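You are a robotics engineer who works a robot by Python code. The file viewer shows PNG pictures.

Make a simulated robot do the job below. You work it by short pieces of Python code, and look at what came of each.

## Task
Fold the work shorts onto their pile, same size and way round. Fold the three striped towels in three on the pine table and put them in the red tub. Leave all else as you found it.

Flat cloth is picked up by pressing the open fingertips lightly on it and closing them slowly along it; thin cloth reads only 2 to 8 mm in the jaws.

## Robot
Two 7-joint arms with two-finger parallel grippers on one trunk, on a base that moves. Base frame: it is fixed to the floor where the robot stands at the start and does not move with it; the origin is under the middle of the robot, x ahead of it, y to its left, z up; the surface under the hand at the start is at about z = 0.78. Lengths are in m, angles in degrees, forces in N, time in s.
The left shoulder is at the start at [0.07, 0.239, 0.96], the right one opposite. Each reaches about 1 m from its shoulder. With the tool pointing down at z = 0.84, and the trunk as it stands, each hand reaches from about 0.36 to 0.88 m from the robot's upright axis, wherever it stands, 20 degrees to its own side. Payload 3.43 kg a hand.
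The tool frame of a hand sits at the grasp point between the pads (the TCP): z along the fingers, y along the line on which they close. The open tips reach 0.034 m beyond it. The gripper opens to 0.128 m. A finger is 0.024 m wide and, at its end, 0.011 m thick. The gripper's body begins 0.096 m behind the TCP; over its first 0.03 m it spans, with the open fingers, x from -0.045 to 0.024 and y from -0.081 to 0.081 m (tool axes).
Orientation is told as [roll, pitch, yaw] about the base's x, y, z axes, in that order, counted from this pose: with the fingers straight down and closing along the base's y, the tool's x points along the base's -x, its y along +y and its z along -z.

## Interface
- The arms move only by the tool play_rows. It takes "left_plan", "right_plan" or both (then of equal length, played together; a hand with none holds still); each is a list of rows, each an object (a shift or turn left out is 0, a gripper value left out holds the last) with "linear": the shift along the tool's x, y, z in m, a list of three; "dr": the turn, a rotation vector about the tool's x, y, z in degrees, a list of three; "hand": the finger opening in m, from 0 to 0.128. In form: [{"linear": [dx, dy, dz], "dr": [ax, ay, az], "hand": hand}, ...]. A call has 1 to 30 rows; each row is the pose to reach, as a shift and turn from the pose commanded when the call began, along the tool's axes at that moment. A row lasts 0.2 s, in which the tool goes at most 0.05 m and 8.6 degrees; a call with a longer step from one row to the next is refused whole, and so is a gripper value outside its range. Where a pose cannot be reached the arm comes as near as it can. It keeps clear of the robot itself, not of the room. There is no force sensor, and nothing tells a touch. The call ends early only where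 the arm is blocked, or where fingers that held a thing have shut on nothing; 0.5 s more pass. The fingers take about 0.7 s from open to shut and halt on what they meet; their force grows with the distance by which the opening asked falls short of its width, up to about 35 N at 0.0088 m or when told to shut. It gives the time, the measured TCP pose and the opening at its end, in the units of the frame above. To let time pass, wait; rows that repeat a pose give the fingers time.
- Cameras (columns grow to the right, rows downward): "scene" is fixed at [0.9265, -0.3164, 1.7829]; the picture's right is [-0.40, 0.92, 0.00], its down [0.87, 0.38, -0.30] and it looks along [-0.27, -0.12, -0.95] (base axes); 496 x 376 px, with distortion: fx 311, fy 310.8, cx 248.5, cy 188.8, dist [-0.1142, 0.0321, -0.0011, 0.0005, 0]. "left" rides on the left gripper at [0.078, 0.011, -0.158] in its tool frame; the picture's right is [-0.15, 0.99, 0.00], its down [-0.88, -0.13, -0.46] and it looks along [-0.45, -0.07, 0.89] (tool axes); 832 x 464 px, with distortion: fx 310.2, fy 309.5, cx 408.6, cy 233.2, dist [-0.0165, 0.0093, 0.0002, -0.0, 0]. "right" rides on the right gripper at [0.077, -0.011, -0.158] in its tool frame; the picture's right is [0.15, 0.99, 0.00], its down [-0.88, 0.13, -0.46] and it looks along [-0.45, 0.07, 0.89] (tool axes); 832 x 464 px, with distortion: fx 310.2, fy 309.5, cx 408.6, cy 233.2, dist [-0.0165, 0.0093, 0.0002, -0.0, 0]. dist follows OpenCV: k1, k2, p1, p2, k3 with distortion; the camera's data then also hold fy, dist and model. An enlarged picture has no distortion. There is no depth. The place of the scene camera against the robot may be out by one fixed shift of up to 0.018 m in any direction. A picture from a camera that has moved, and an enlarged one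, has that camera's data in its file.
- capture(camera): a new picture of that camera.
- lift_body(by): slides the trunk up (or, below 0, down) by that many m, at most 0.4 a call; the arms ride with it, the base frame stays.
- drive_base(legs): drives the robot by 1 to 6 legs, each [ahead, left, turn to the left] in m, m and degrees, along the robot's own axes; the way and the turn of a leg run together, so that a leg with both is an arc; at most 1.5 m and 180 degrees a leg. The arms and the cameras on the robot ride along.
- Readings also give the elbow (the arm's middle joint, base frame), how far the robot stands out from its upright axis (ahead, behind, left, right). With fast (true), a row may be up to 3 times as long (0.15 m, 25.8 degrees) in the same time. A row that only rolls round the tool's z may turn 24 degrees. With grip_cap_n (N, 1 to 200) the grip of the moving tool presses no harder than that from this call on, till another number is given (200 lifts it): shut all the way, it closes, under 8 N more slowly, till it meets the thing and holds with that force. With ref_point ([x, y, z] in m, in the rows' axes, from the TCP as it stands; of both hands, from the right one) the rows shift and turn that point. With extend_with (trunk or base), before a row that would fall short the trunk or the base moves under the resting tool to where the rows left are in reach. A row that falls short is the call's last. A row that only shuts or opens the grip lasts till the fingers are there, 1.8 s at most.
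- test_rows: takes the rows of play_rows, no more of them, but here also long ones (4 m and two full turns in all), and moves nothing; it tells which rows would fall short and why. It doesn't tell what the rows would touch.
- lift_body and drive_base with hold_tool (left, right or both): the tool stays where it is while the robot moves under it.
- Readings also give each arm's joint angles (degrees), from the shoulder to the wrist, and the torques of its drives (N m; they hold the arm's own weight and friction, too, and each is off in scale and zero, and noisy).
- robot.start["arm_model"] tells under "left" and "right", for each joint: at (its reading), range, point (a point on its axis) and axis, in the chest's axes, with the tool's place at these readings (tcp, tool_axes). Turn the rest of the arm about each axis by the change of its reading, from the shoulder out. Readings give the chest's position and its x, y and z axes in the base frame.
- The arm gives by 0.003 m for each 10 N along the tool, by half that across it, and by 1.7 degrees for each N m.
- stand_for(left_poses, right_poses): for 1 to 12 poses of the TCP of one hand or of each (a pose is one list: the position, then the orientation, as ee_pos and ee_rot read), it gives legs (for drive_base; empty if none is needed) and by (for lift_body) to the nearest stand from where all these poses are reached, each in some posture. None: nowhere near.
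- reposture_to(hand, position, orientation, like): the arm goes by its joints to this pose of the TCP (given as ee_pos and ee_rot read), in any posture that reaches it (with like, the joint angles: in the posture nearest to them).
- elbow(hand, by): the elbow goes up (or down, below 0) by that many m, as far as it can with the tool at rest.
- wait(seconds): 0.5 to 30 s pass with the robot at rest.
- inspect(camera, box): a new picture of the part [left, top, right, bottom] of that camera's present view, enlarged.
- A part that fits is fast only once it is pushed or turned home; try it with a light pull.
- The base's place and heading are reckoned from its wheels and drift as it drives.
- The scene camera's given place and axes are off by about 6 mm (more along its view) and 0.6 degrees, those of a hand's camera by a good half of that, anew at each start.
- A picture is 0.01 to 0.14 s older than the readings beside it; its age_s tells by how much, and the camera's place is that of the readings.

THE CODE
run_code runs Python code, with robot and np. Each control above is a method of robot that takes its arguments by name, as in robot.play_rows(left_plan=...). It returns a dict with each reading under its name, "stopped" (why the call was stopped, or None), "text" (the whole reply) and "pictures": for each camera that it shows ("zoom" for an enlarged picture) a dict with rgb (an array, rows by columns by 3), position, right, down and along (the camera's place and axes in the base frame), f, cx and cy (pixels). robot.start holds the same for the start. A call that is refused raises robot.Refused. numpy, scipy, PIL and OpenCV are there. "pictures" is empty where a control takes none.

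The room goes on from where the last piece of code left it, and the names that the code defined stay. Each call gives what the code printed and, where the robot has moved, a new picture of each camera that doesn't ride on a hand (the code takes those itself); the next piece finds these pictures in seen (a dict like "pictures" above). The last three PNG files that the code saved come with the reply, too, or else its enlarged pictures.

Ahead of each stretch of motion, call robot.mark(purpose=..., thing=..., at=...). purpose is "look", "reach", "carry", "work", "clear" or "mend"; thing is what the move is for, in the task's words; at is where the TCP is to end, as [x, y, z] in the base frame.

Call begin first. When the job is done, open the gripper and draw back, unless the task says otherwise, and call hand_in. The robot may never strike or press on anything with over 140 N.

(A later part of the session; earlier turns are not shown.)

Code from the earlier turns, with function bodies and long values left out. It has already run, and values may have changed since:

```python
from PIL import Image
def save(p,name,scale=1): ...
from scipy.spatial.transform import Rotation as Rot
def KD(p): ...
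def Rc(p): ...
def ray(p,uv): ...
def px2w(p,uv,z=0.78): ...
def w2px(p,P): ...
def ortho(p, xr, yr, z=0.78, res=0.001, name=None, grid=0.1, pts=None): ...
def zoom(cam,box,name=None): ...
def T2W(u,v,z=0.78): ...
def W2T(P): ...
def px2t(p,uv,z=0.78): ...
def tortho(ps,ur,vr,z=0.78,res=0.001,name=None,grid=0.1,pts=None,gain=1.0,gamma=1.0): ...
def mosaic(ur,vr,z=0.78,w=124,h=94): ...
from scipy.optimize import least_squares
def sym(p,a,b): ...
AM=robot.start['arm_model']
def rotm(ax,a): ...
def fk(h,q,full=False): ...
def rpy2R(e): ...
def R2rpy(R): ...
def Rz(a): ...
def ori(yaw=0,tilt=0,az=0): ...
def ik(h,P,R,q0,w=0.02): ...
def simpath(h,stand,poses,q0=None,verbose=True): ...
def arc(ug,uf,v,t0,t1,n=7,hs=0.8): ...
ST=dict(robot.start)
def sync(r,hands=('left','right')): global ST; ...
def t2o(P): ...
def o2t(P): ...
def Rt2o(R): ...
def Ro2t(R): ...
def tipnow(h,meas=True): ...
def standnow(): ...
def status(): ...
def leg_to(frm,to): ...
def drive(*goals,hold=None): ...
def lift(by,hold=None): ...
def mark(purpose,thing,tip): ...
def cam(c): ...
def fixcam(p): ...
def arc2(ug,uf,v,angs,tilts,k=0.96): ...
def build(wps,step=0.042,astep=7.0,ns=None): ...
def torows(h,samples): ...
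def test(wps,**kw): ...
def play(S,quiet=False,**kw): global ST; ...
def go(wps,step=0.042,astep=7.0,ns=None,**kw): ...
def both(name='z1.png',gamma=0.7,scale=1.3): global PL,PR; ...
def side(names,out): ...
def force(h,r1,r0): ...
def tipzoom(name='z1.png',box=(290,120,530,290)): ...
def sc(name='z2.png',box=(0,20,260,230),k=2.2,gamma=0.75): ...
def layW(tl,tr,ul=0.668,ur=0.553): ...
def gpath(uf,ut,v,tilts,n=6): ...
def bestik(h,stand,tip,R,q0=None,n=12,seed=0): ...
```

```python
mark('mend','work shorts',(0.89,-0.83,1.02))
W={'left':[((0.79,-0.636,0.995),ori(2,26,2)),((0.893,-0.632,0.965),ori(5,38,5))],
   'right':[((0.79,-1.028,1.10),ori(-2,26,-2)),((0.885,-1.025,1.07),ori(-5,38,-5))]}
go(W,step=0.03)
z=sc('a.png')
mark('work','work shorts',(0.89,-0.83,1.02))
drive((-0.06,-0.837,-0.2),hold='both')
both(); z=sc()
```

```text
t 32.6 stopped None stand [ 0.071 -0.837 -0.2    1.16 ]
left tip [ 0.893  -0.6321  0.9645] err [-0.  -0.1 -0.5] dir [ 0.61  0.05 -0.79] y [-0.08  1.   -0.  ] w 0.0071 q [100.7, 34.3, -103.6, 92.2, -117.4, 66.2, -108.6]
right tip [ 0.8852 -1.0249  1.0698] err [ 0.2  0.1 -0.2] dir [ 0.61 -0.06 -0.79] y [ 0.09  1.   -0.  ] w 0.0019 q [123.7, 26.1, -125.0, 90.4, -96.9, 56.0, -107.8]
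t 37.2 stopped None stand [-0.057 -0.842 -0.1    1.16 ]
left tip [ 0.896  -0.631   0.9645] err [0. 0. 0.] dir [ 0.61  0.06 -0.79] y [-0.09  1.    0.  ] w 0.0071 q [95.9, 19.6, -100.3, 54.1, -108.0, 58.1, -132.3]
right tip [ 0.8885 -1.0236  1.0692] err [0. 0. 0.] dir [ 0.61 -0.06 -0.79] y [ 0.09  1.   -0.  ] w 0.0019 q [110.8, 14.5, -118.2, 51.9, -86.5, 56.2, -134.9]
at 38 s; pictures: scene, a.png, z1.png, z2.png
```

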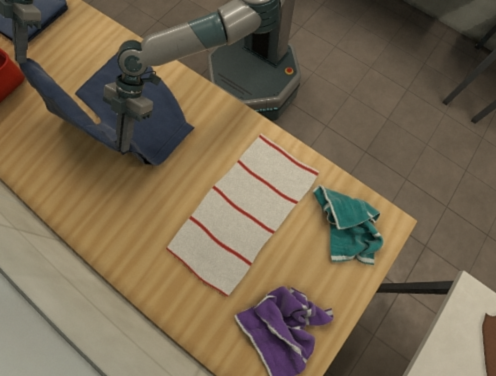

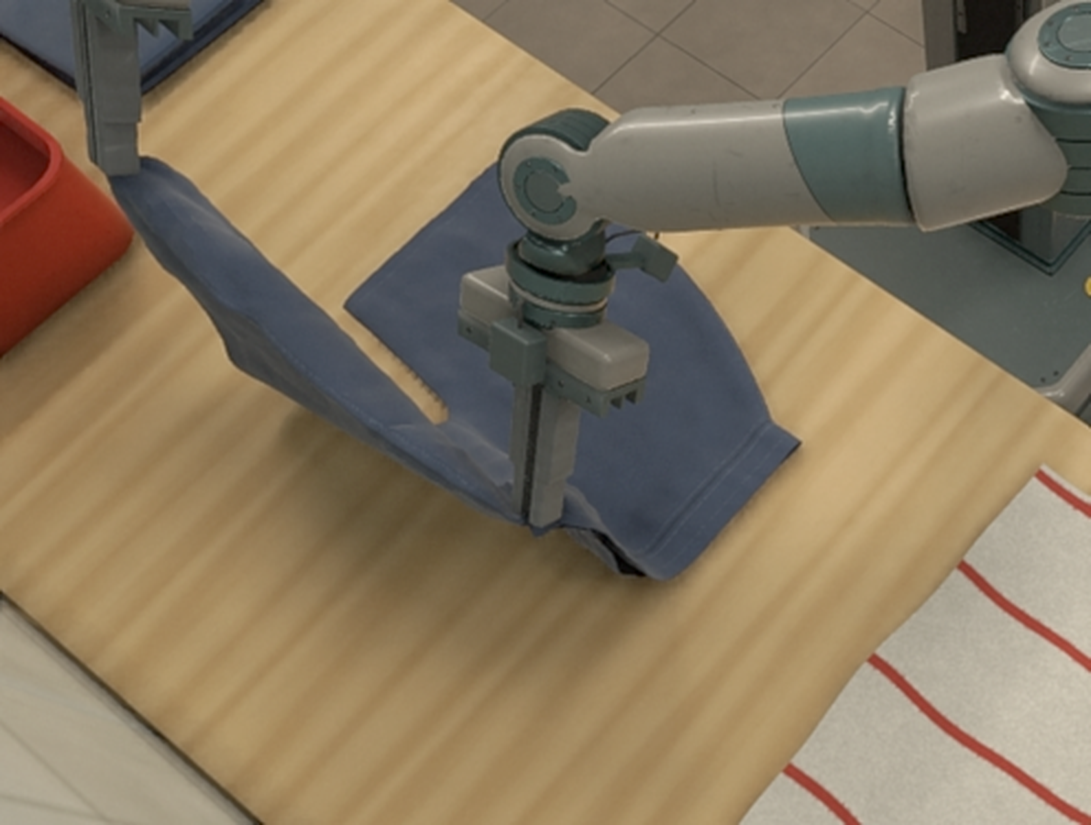

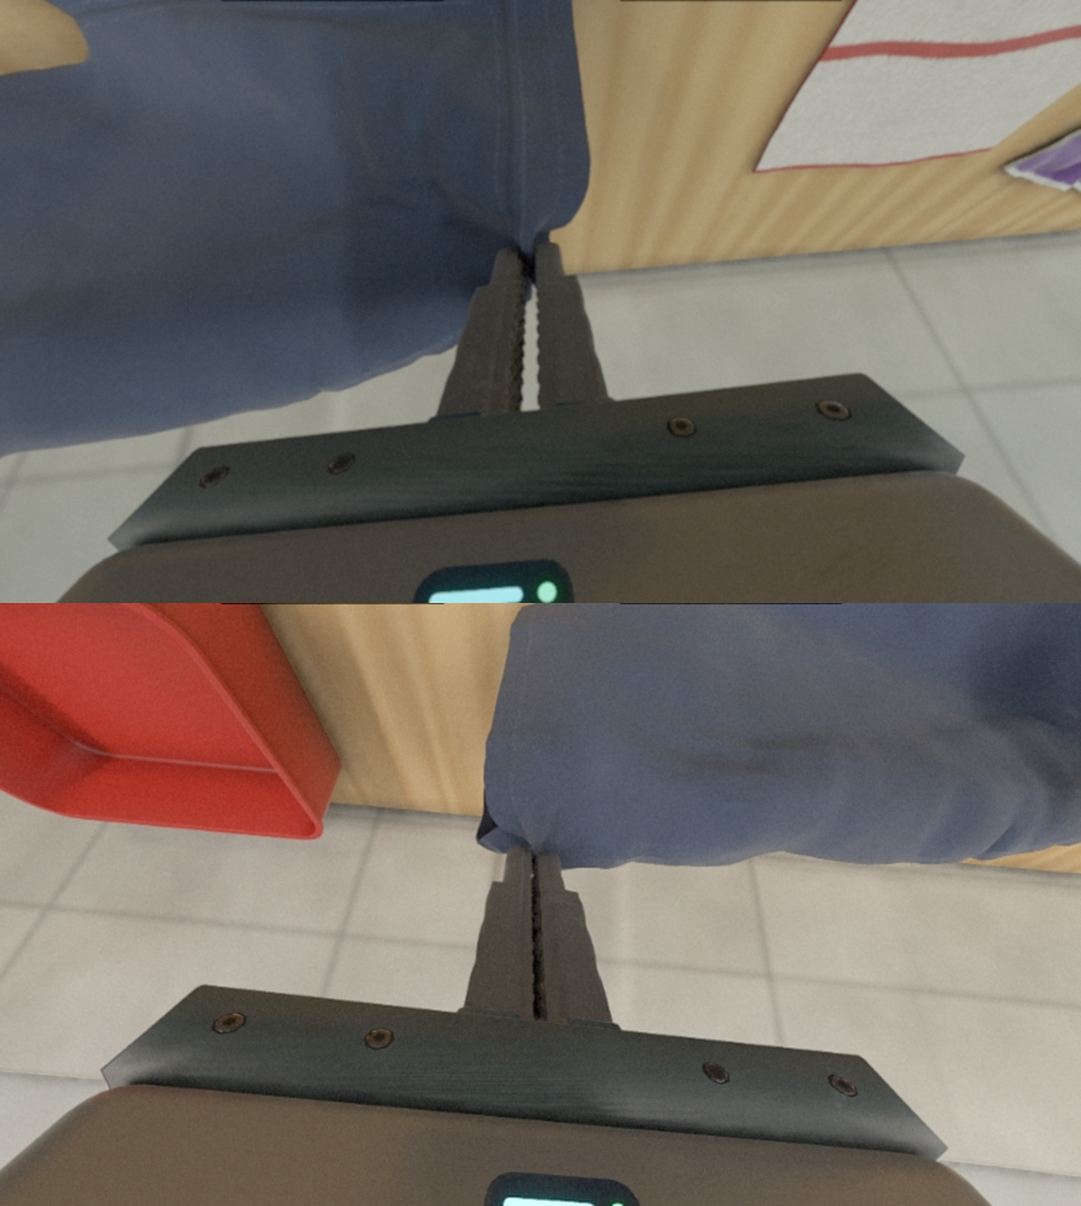

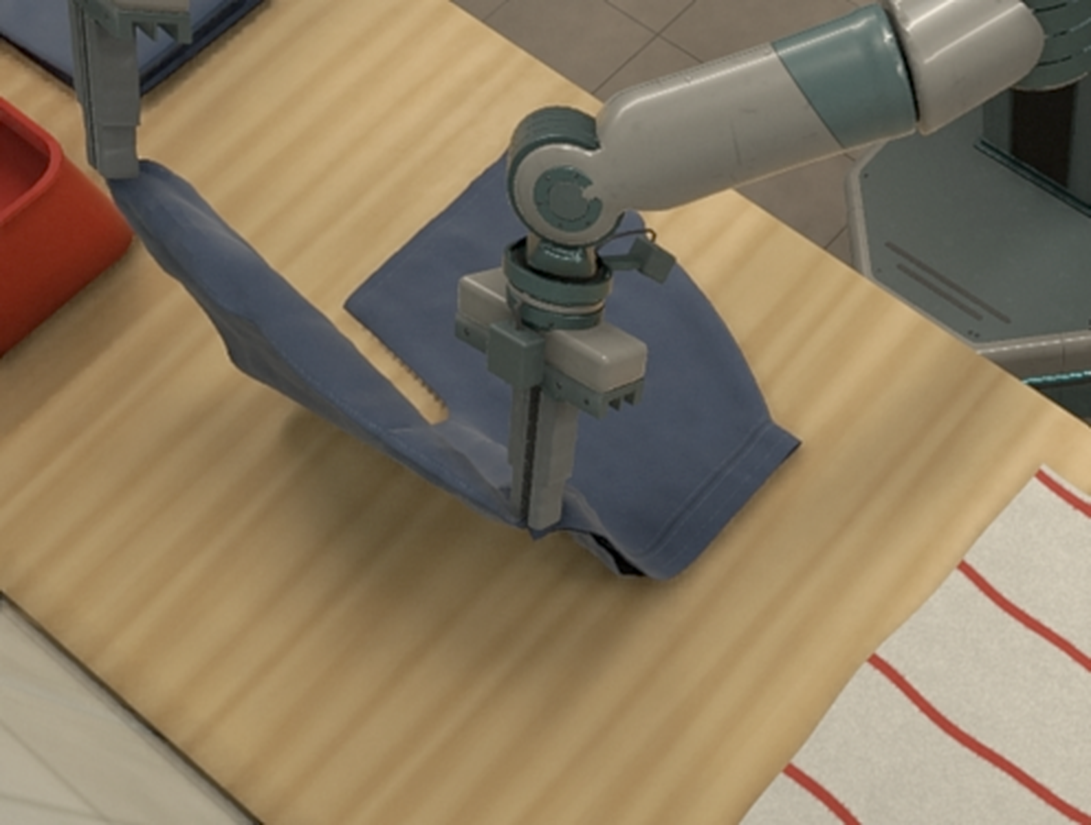

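```python
def layW(t,a):
    return {'left':[((0.80,-0.630,0.90),ori(0.6*a,0.85*t,0.6*a)),((0.705,-0.628,0.835),ori(a,t,a))],
   'right':[((0.745,-1.025,0.965),ori(-0.6*a,0.85*t,-0.6*a)),((0.60,-1.025,0.85),ori(-a,t,-a))]}
W=layW(55,18)
W2={'left':W['left']+[((0.665,-0.628,0.805),None)],'right':W['right']+[((0.55,-1.025,0.805),None)]}
r=test(W2,step=0.03)
if 'every row is in reach' in r['text'] and 'short' not in r['text']:
    mark('work','work shorts',(0.65,-0.83,0.84))
    go(W,step=0.03); both(); z=sc()
```

```text
15 rows; every row is in reach
t 40.9 stopped None stand [-0.057 -0.842 -0.1    1.158]
left tip [ 0.7037 -0.6294  0.8345] err [-1.3 -1.4 -0.5] dir [ 0.78  0.25 -0.57] y [-0.31  0.95 -0.  ] w 0.0073 q [85.3, 32.1, -110.4, 107.1, -156.7, 82.7, -69.7]
right tip [ 0.5993 -1.024   0.8495] err [-0.7  1.  -0.5] dir [ 0.78 -0.25 -0.57] y [0.31 0.95 0.  ] w 0.0019 q [100.2, 23.3, -131.2, 125.0, -149.9, 90.7, -44.2]
at 41 s; pictures: scene, z1.png, z2.png
```

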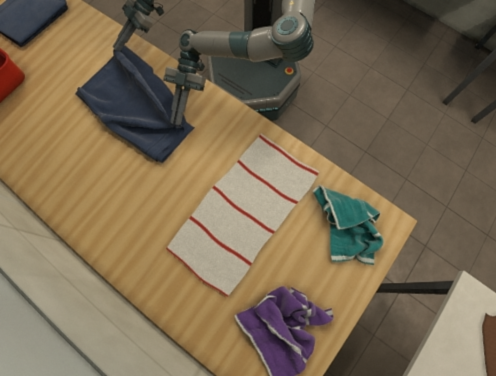

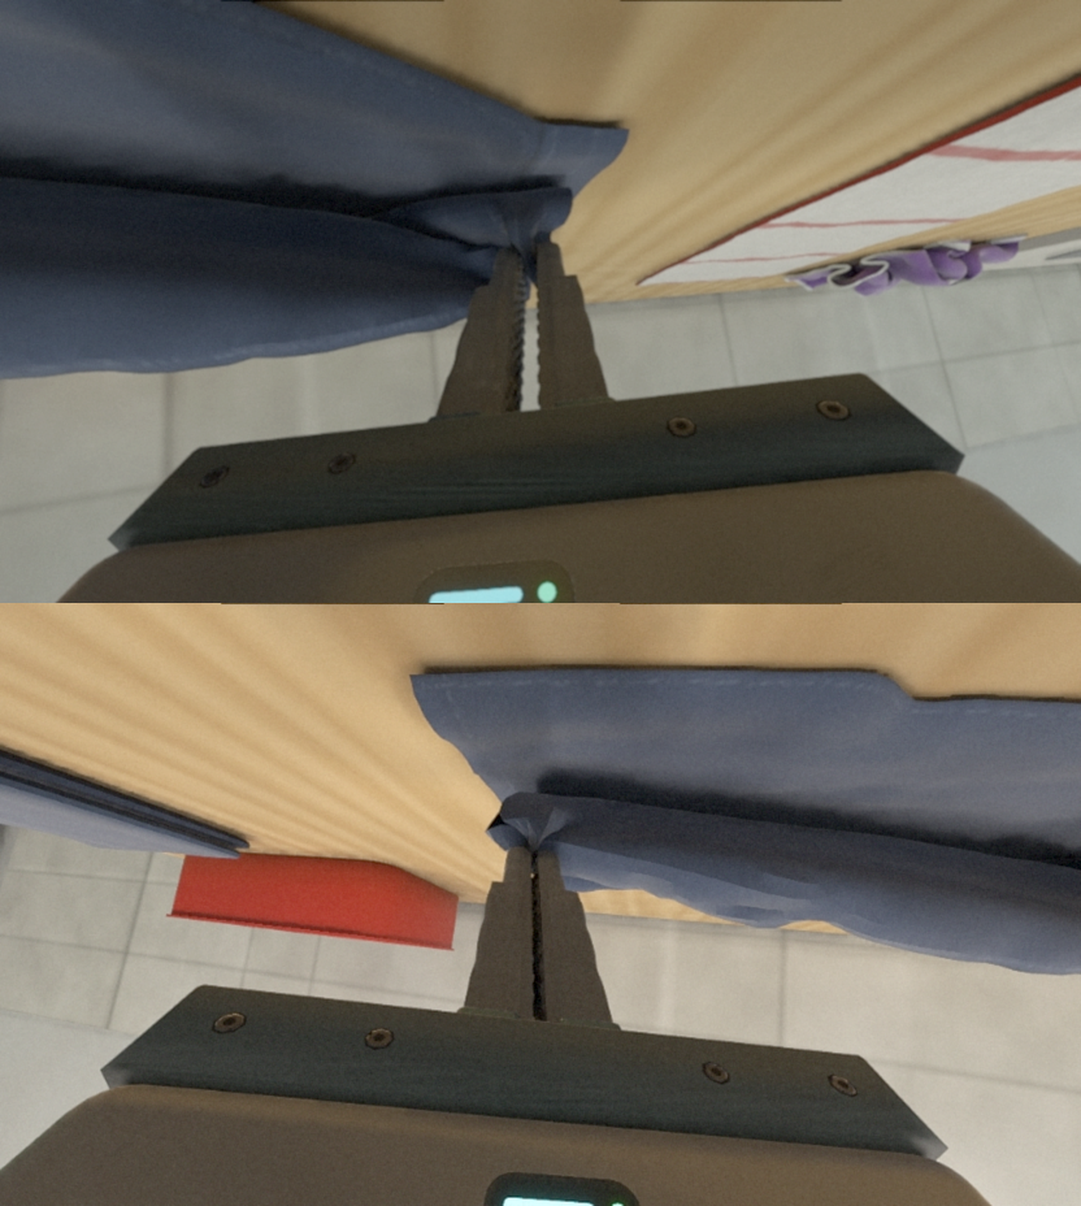

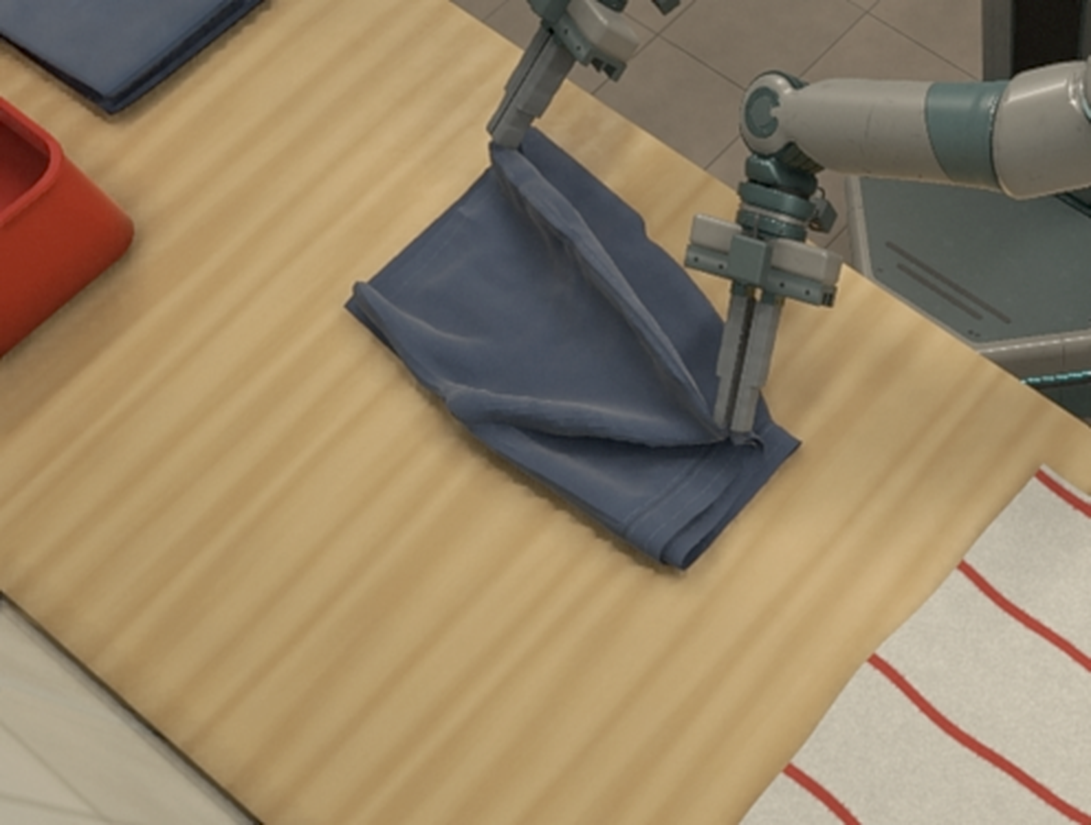

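```python
M=mosaic((0.48,0.95),(-1.15,-0.5))
tortho(M,(0.45,0.95),(-1.15,-0.5),z=0.788,res=0.0006,name='o1.png',gamma=0.65,grid=0.05)
print('L corner',px2t(PL,np.array([[628,130]])/1.3,0.783).round(3),'R corner',px2t(PR,np.array([[412,677-603]])/1.3,0.783).round(3))
```

```text
L corner [[ 0.663 -0.588  0.783]] R corner [[ 0.541 -1.071  0.783]]
at 41 s; pictures: o1.png
```

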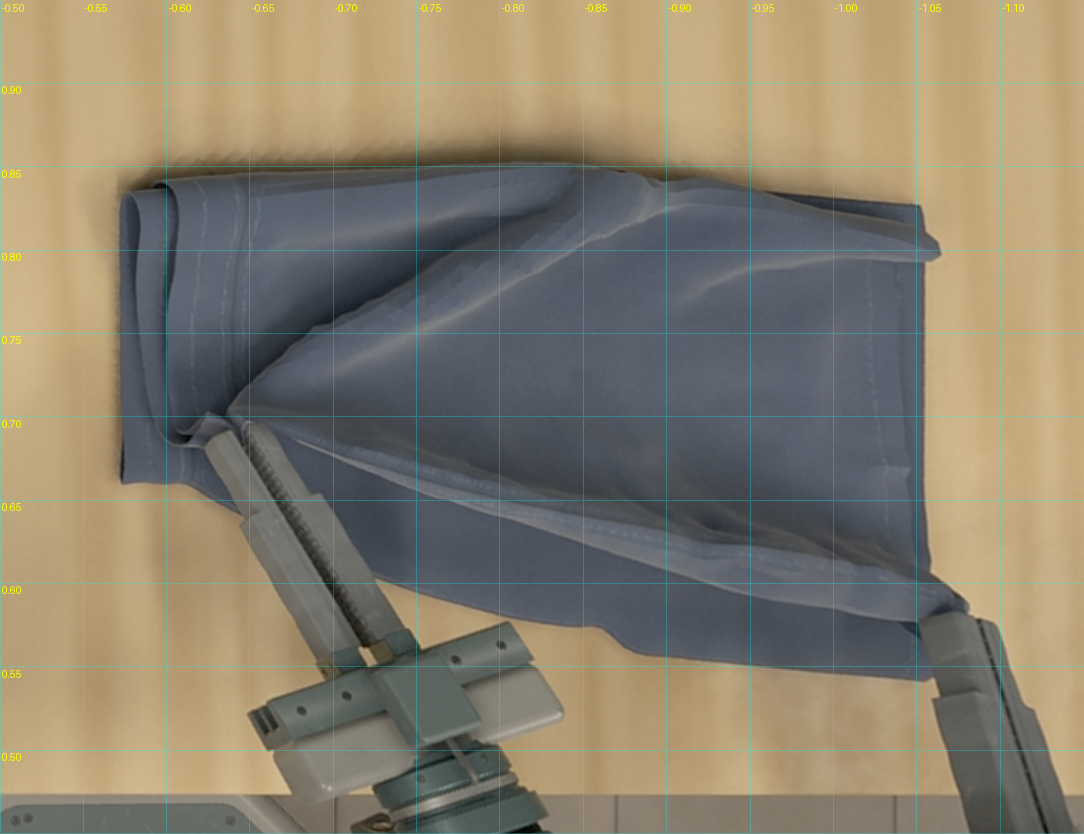

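```python
mark('work','work shorts',(0.61,-0.84,0.80))
W={'left':[((0.682,-0.640,0.815),ori(17,57,17)),((0.666,-0.646,0.802),ori(17,57,17))],'right':[((0.572,-1.036,0.82),ori(-18,57,-18)),((0.548,-1.042,0.801),ori(-18,57,-18))]}
r=test(W,step=0.018)
if 'short' not in r['text']:
    go(W,step=0.018); both(); z=sc(box=(40,30,220,180))
```

```text
5 rows; every row is in reach
t 42.5 stopped None stand [-0.057 -0.842 -0.1    1.158]
left tip [ 0.6647 -0.6473  0.8028] err [-1.3 -1.3  0.8] dir [ 0.8   0.24 -0.54] y [-0.29  0.96 -0.  ] w 0.0076 q [81.2, 30.8, -112.7, 111.6, -163.5, 88.0, -64.7]
right tip [ 0.5474 -1.0404  0.8013] err [-0.6  1.6  0.3] dir [ 0.8  -0.25 -0.54] y [0.31 0.95 0.01] w 0.0019 q [92.7, 23.1, -135.8, 129.9, -159.2, 99.6, -36.9]
at 42 s; pictures: scene, z1.png, z2.png
```

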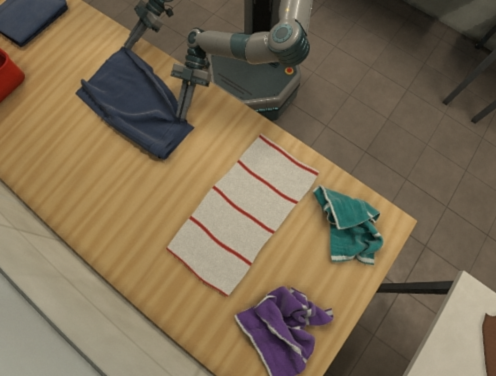

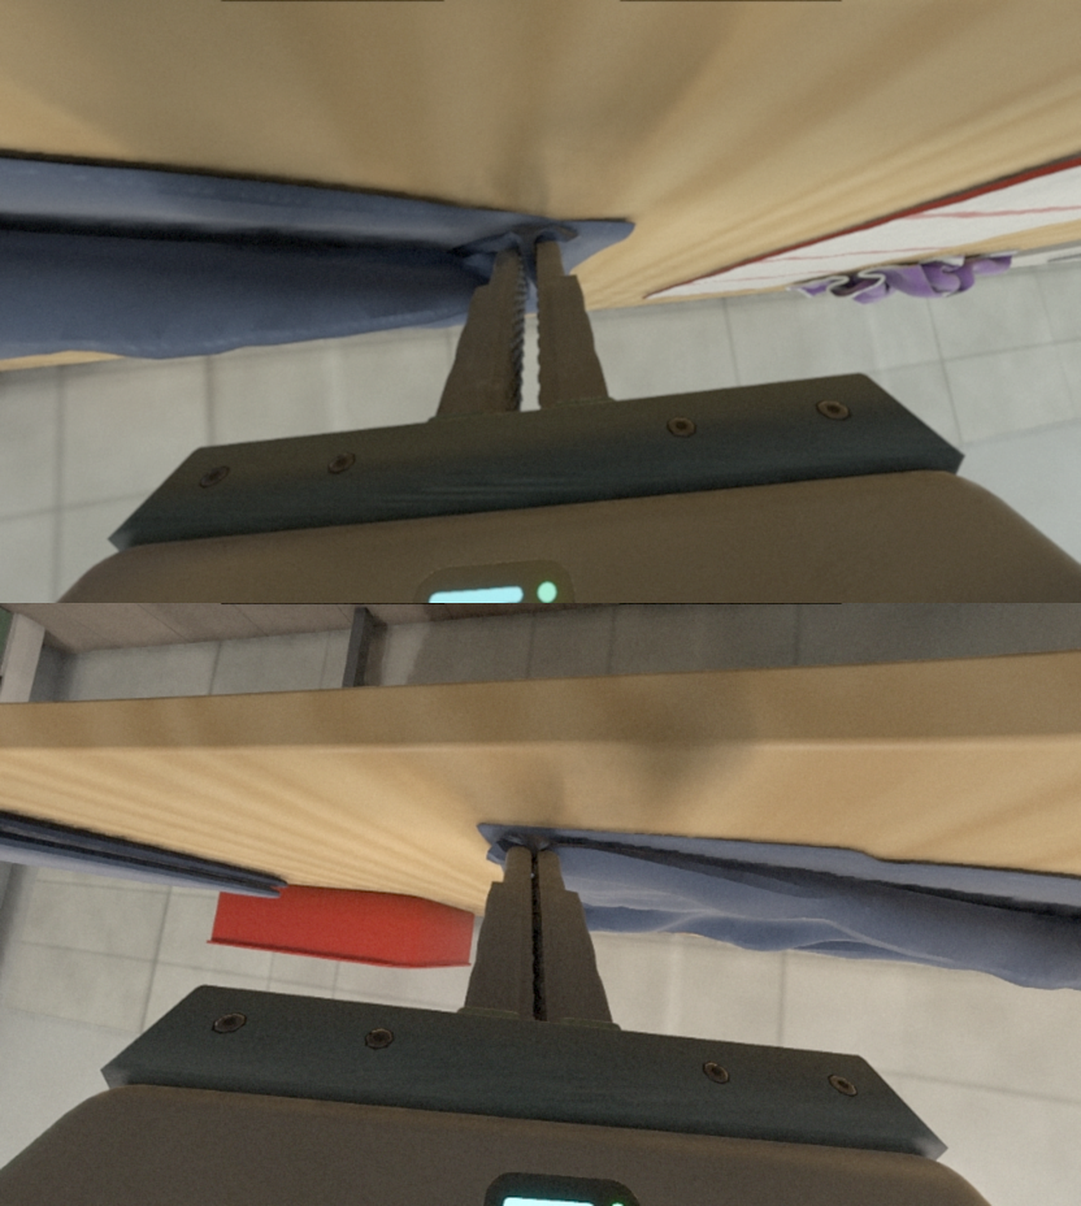

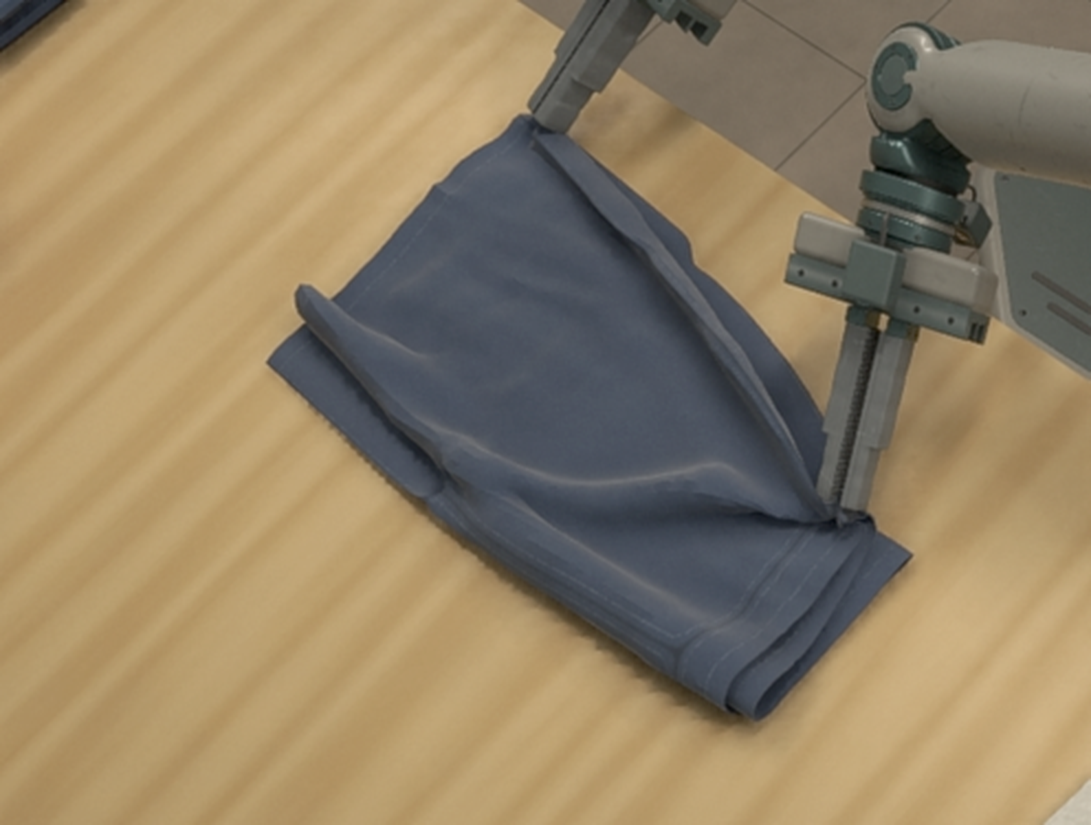

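```python
mark('clear','work shorts',(0.57,-0.84,0.92))
W={'left':[((0.664,-0.644,0.804),None,0.04),((0.635,-0.645,0.835),ori(15,50,15),0.05),((0.62,-0.60,0.93),ori(8,28,8),0.06)],
   'right':[((0.546,-1.042,0.803),None,0.04),((0.52,-1.04,0.835),ori(-16,50,-16),0.05),((0.52,-1.06,0.93),ori(-8,28,-8),0.06)]}
go(W,ns=[3,2,3]); both(); z=sc(box=(40,30,220,180))
M=mosaic((0.48,0.95),(-1.15,-0.5))
tortho(M,(0.45,0.95),(-1.15,-0.5),z=0.788,res=0.0006,name='o1.png',gamma=0.65,grid=0.05)
```

```text
t 44.8 stopped None stand [-0.057 -0.842 -0.1    1.16 ]
left tip [ 0.6193 -0.6004  0.9296] err [-0.7 -0.4 -0.4] dir [ 0.47  0.06 -0.88] y [-0.14  0.99 -0.  ] w 0.0605 q [100.2, 45.2, -102.1, 114.4, -113.6, 76.7, -98.7]
right tip [ 0.5189 -1.0595  0.9293] err [-1.1  0.5 -0.7] dir [ 0.46 -0.06 -0.88] y [0.14 0.99 0.  ] w 0.0596 q [116.2, 43.0, -121.1, 132.4, -113.7, 71.2, -78.4]
at 45 s; pictures: scene, z1.png, z2.png, o1.png
```

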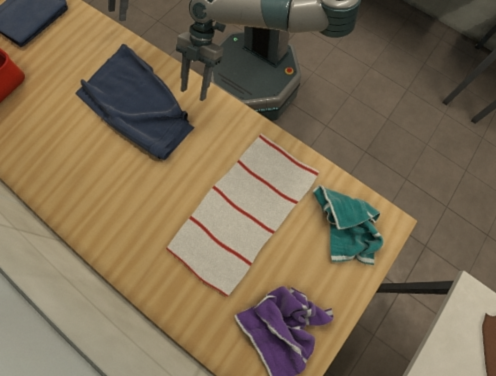

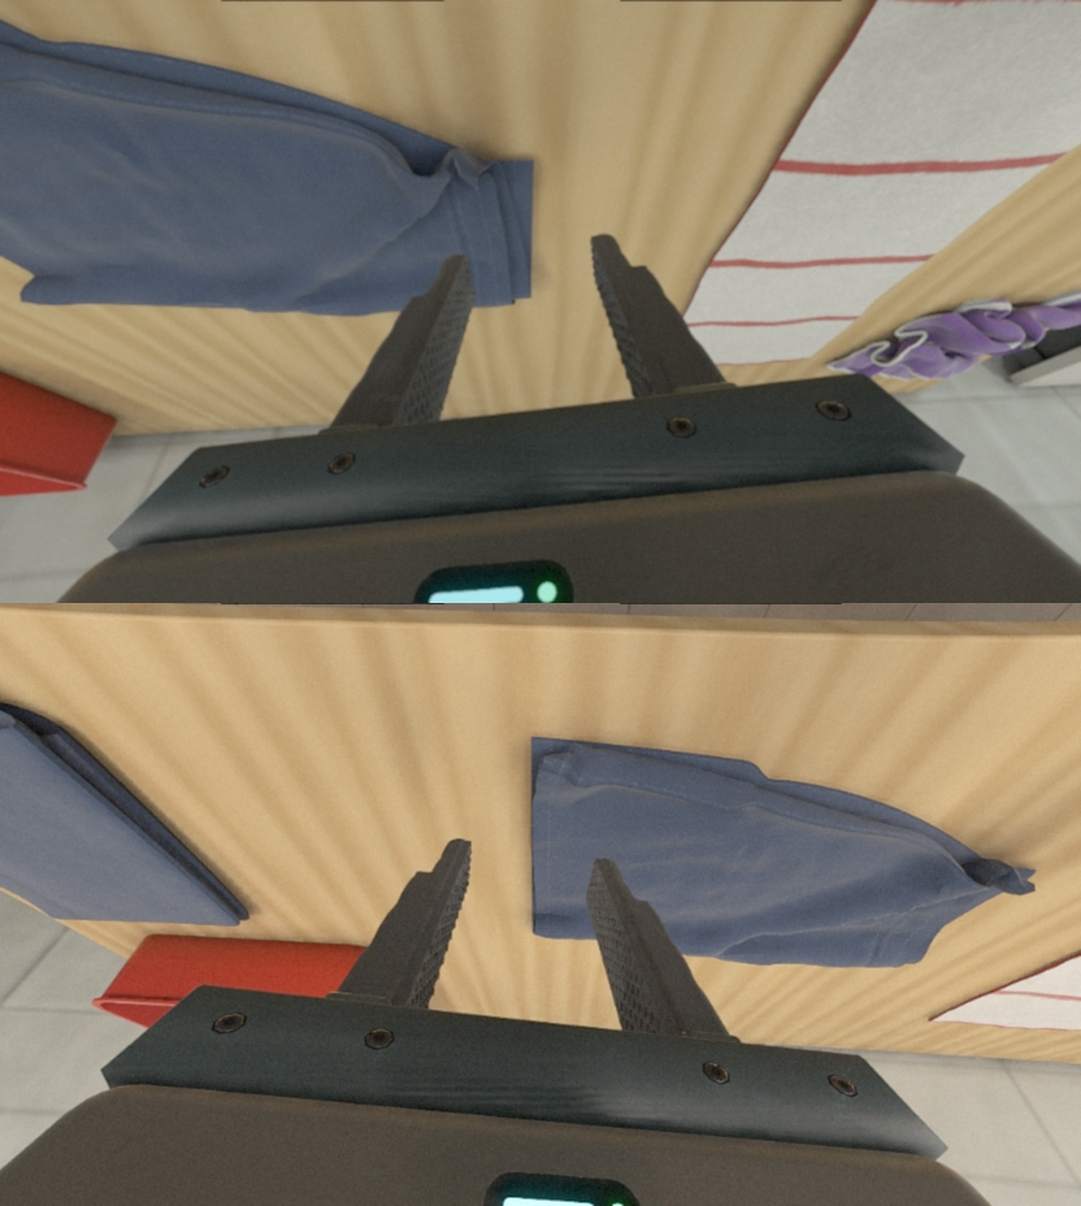

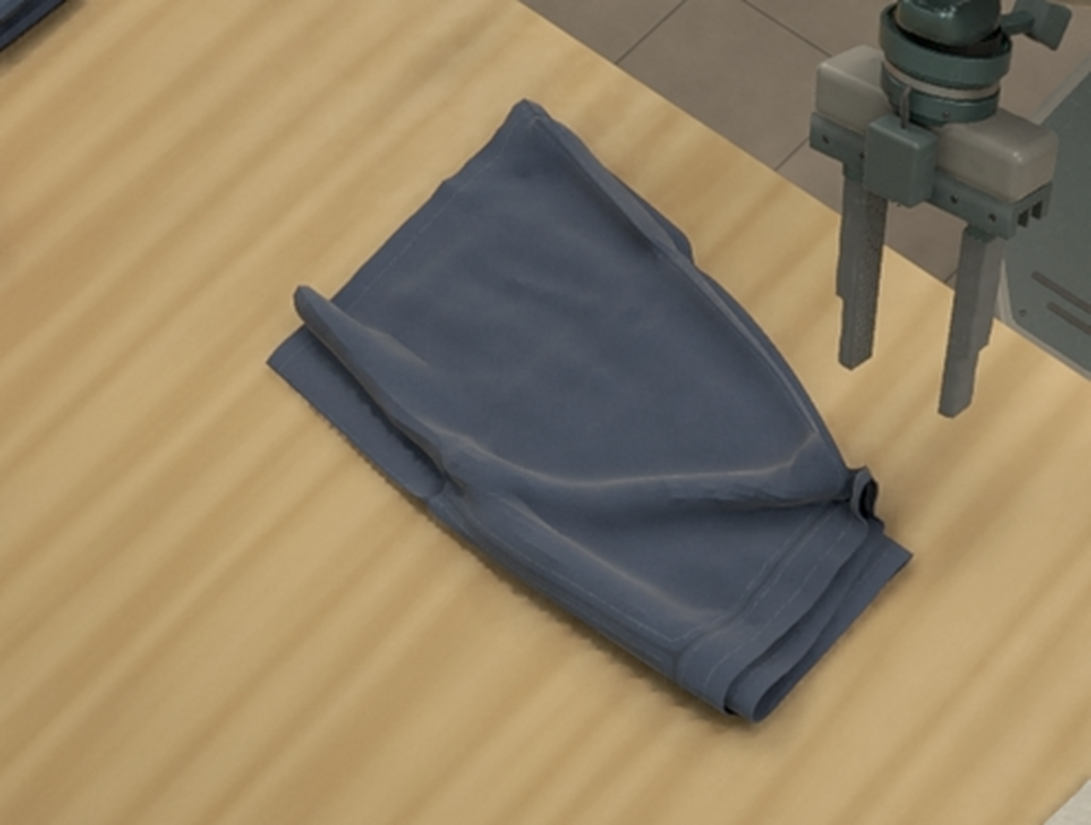

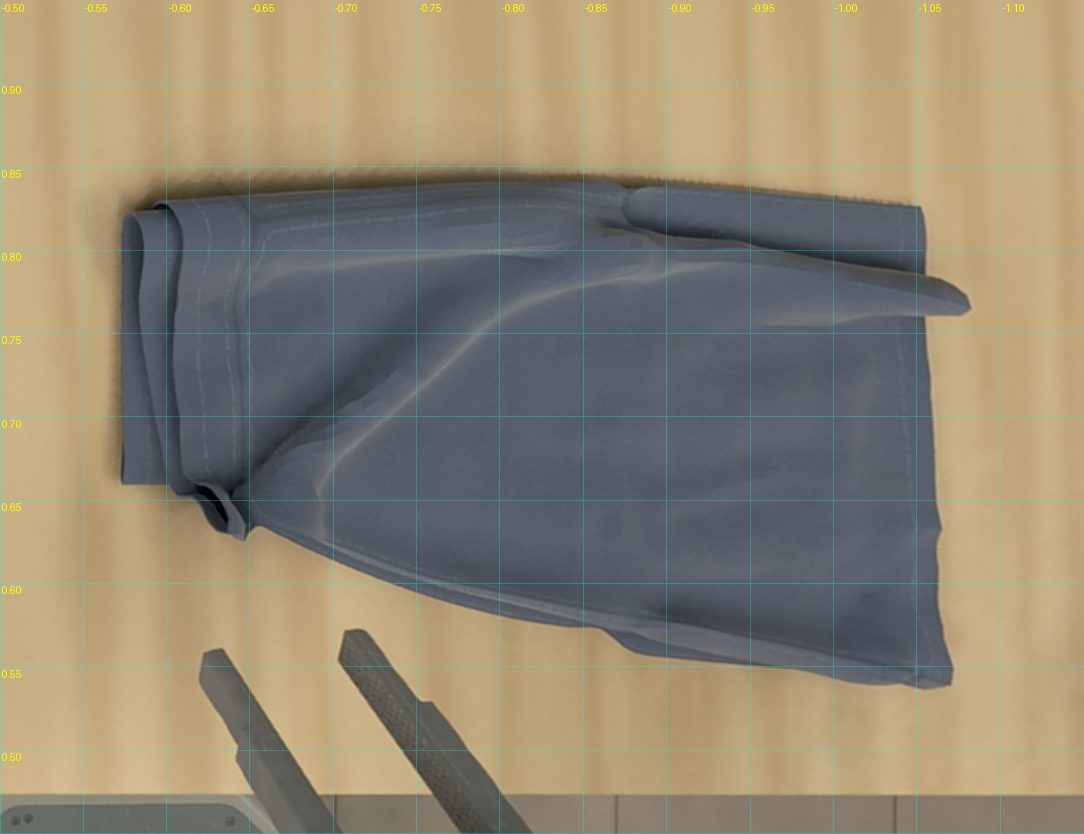

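```python
def zs(c,box,name,k=1.3,gamma=0.6):
    z=zoom(c,list(box)); I=Image.fromarray(np.clip(255*(z['rgb']/255.)**gamma,0,255).astype(np.uint8)); I.resize((int(I.width*k),int(I.height*k)),Image.LANCZOS).save(name); return z if c=='scene' else fixcam(z)
_=zs('left',(230,90,450,250),'z1.png'); _=zs('left',(0,130,220,270),'z2.png'); _=zs('scene',(65,65,135,120),'z3.png',2)
```

```text
at 45 s; pictures: z1.png, z2.png, z3.png
```

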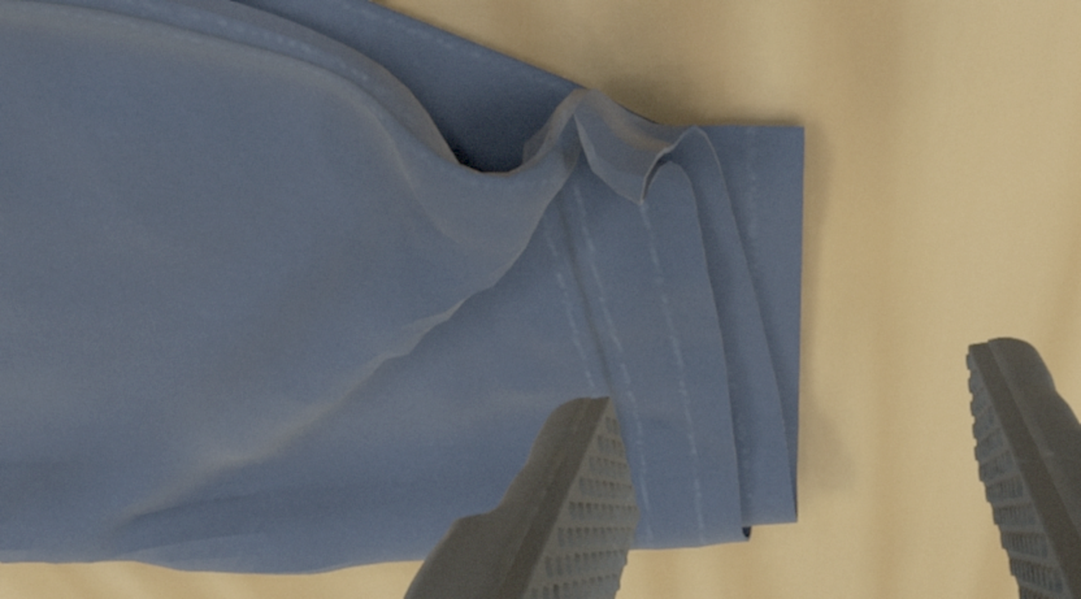

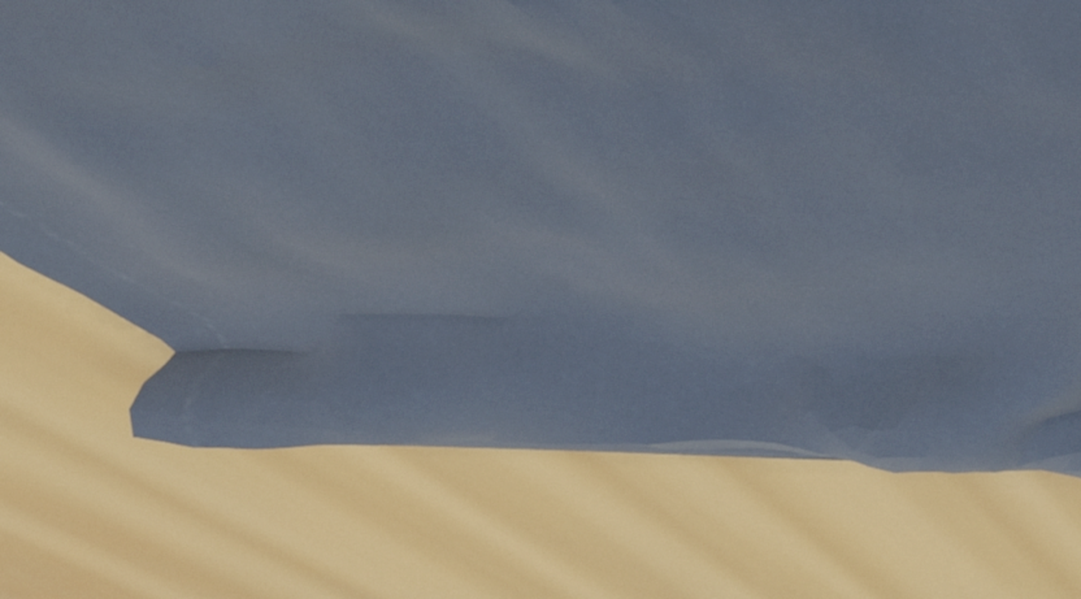

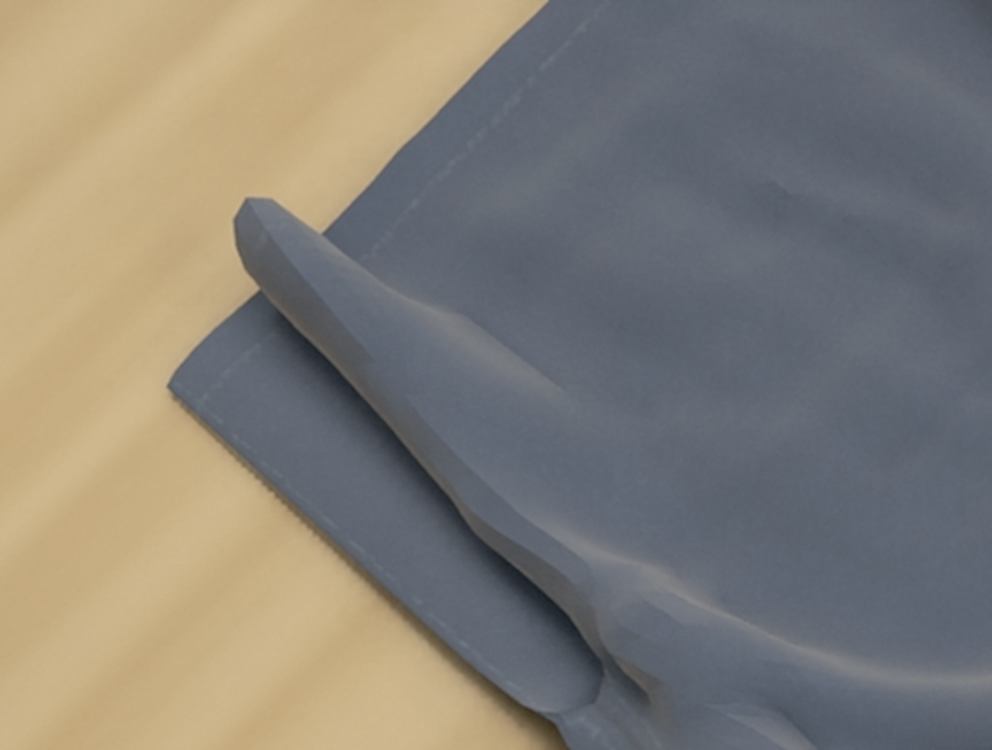

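```python
def ori2(pitch=0,roll=0,yaw=0):
    # pitch: fingers toward +u about the closing axis; roll: fingers toward +v (about u); yaw about vertical last
    return Rz(yaw)@Rot.from_euler('x',roll,degrees=True).as_matrix()@ori(0,pitch,0)
print(ori2(20,-6)[:,2].round(2),ori2(20,-6)[:,1].round(2))
st=(0.14,-0.72,0,1.30)
for h,u,p,q in [('left',0.685,20,ST['left_joint angles']),('right',0.80,0,ST['right_joint angles'])]:
    w,m,q=simpath(h,st,[((u,-0.62,0.78),ori2(p,-6)),((u,-0.64,0.78),ori2(p,-20)),((u,-0.75,1.0),ori2(p,-10)),((u,-0.85,1.26),ori2(p,0))],q)
    simpath(h,(0.105,-1.55,0,1.30),[((u-0.035,-1.68,1.26),ori2(p,0)),((u-0.035,-1.42,1.0),ori2(p,0)),((u-0.035,-1.55,0.92),ori2(p,25)),((u-0.035,-1.65,0.84),ori2(p,40)),((u-0.035,-1.74,0.83),ori2(p,20))],q)
```

```text
[ 0.34 -0.1  -0.93] [ 0.    0.99 -0.1 ]
left [ 0.68 -0.62  0.78] q [  64.   33. -102.  113. -142.   70.  -86.] err 0.000 0.0 mg 22 elbow [ 0.54 -0.27  1.13] wrist [ 0.59 -0.59  1.03]
left [ 0.68 -0.64  0.78] q [  51.   38.  -86.  113. -143.   60.  -95.] err 0.000 0.0 mg 21 elbow [ 0.48 -0.24  1.08] wrist [ 0.59 -0.55  1.02]
left [ 0.68 -0.75  1.  ] q [  91.   19.  -99.  119. -116.   77.  -73.] err 0.000 0.0 mg 25 elbow [ 0.62 -0.37  1.3 ] wrist [ 0.59 -0.71  1.25]
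left [ 0.68 -0.85  1.26] q [124.  -0. -96.  93. -76.  83. -88.] err 0.000 0.0 mg 23 elbow [ 0.56 -0.51  1.54] wrist [ 0.59 -0.85  1.51]
left [ 0.65 -1.68  1.26] q [124.  -0. -97.  93. -76.  83. -88.] err 0.000 0.0 mg 23 elbow [ 0.53 -1.34  1.54] wrist [ 0.56 -1.68  1.51]
left [ 0.65 -1.42  1.  ] q [  94.   35. -104.  128. -114.   81.  -84.] err 0.000 0.0 mg 16 elbow [ 0.54 -1.09  1.32] wrist [ 0.56 -1.42  1.25]
left [ 0.65 -1.55  0.92] q [  93.   -3. -117.  101. -106.   91.  -77.] err 0.000 0.0 mg 20 elbow [ 0.6  -1.36  1.31] wrist [ 0.56 -1.66  1.15]
left [ 0.65 -1.65  0.84] q [  69.  -22. -110.   63. -124.  110.  -97.] err 0.000 0.0 mg 1 elbow [ 0.53 -1.5   1.15] wrist [ 0.56 -1.81  1.03]
left [ 0.65 -1.74  0.83] q [  65.  -22.  -99.   64. -132.  100.  -95.] err 0.000 0.0 mg 1 elbow [ 0.52 -1.5   1.13] wrist [ 0.56 -1.83  1.07]
right [ 0.8  -0.62  0.78] q [  70.  -12.  -99.   40. -103.   77. -124.] err 0.000 0.0 mg 11 elbow [ 0.59 -0.84  1.16] wrist [ 0.8  -0.59  1.05]
right [ 0.8  -0.64  0.78] q [  66.  -22.  -92.   18. -118.   86. -132.] err 0.036 2.4 mg 1 elbow [ 0.56 -0.77  1.14] wrist [ 0.81 -0.58  1.03]
right [ 0.8  -0.75  1.  ] q [  95.    9. -105.   76.  -85.   87. -114.] err 0.000 0.0 mg 28 elbow [ 0.63 -0.99  1.33] wrist [ 0.8  -0.7   1.27]
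right [ 0.8  -0.85  1.26] q [ 118.   23. -104.   76.  -64.   94. -129.] err 0.000 0.0 mg 21 elbow [ 0.57 -1.09  1.49] wrist [ 0.8  -0.85  1.53]
right [ 0.76 -1.68  1.26] q [ 119.   23. -104.   76.  -64.   94. -129.] err 0.000 0.0 mg 21 elbow [ 0.53 -1.92  1.49] wrist [ 0.76 -1.68  1.53]
right [ 0.76 -1.42  1.  ] q [  91.   -6.  -99.   59.  -84.   83. -115.] err 0.000 0.0 mg 17 elbow [ 0.59 -1.71  1.31] wrist [ 0.76 -1.42  1.27]
right [ 0.76 -1.55  0.92] q [  75.   24.  -87.   83.  -89.   64. -125.] err 0.000 0.0 mg 47 elbow [ 0.56 -1.93  1.2 ] wrist [ 0.76 -1.66  1.16]
right [ 0.76 -1.65  0.84] q [  53.   33.  -64.   76.  -85.   64. -153.] err 0.000 0.0 mg 19 elbow [ 0.48 -2.    1.09] wrist [ 0.76 -1.82  1.05]
right [ 0.76 -1.74  0.83] q [  65.   38.  -82.   79.  -91.   66. -143.] err 0.000 0.0 mg 29 elbow [ 0.5  -2.03  1.16] wrist [ 0.76 -1.83  1.08]
at 45 s; pictures: none, as the robot has not moved
```

```python
mark('reach','work shorts',(0.745,-0.615,0.83))
lift(0.14); drive((0.15,-0.65,0))
W={'left':[((0.70,-0.56,0.94),ori2(22,-3),0.08),((0.688,-0.615,0.835),ori2(20,-6),0.08)],'right':[((0.81,-0.70,0.96),ori2(5,-3),0.08),((0.803,-0.615,0.835),ori2(0,-6),0.08)]}
r=test(W)
if 'short' not in r['text']:
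    go(W); both()
    tortho(PL,(0.6,0.9),(-0.78,-0.48),z=0.786,res=0.0005,name='a.png',gamma=0.7,grid=0.05,pts=[tipnow('left')[0]])
    tortho(PR,(0.6,0.9),(-0.78,-0.48),z=0.786,res=0.0005,name='b.png',gamma=0.7,grid=0.05,pts=[tipnow('right')[0]])
    side(['a.png','b.png'],'o1.png'); both(); z=sc(box=(60,40,280,230))
```

```text
t 49.9 stopped None stand [ 0.148 -0.649  0.3    1.3  ]
left tip [ 0.8206 -0.4046  1.0704] err [0. 0. 0.] dir [ 0.47  0.06 -0.88] y [-0.14  0.99 -0.  ] w 0.0605 q [100.8, 45.1, -103.0, 114.6, -113.6, 76.3, -98.2]
right tip [ 0.7224 -0.8645  1.0703] err [0. 0. 0.] dir [ 0.47 -0.06 -0.88] y [0.14 0.99 0.  ] w 0.0596 q [116.7, 42.7, -121.9, 132.4, -113.8, 70.8, -78.0]
10 rows; every row is in reach
t 52.4 stopped None stand [ 0.148 -0.649  0.2    1.3  ]
left tip [ 0.6885 -0.6144  0.8347] err [ 0.5  0.6 -0.3] dir [ 0.34 -0.09 -0.94] y [-0.   1.  -0.1] w 0.0794 q [76.0, 22.6, -109.0, 115.7, -134.7, 73.2, -74.4]
right tip [ 0.8035 -0.6145  0.8348] err [ 0.5  0.5 -0.2] dir [-0.   -0.11 -0.99] y [ 0.01  0.99 -0.11] w 0.0798 q [85.6, -1.0, -117.4, 64.8, -85.0, 69.0, -113.4]
at 52 s; pictures: scene, o1.png, z1.png, z2.png
```

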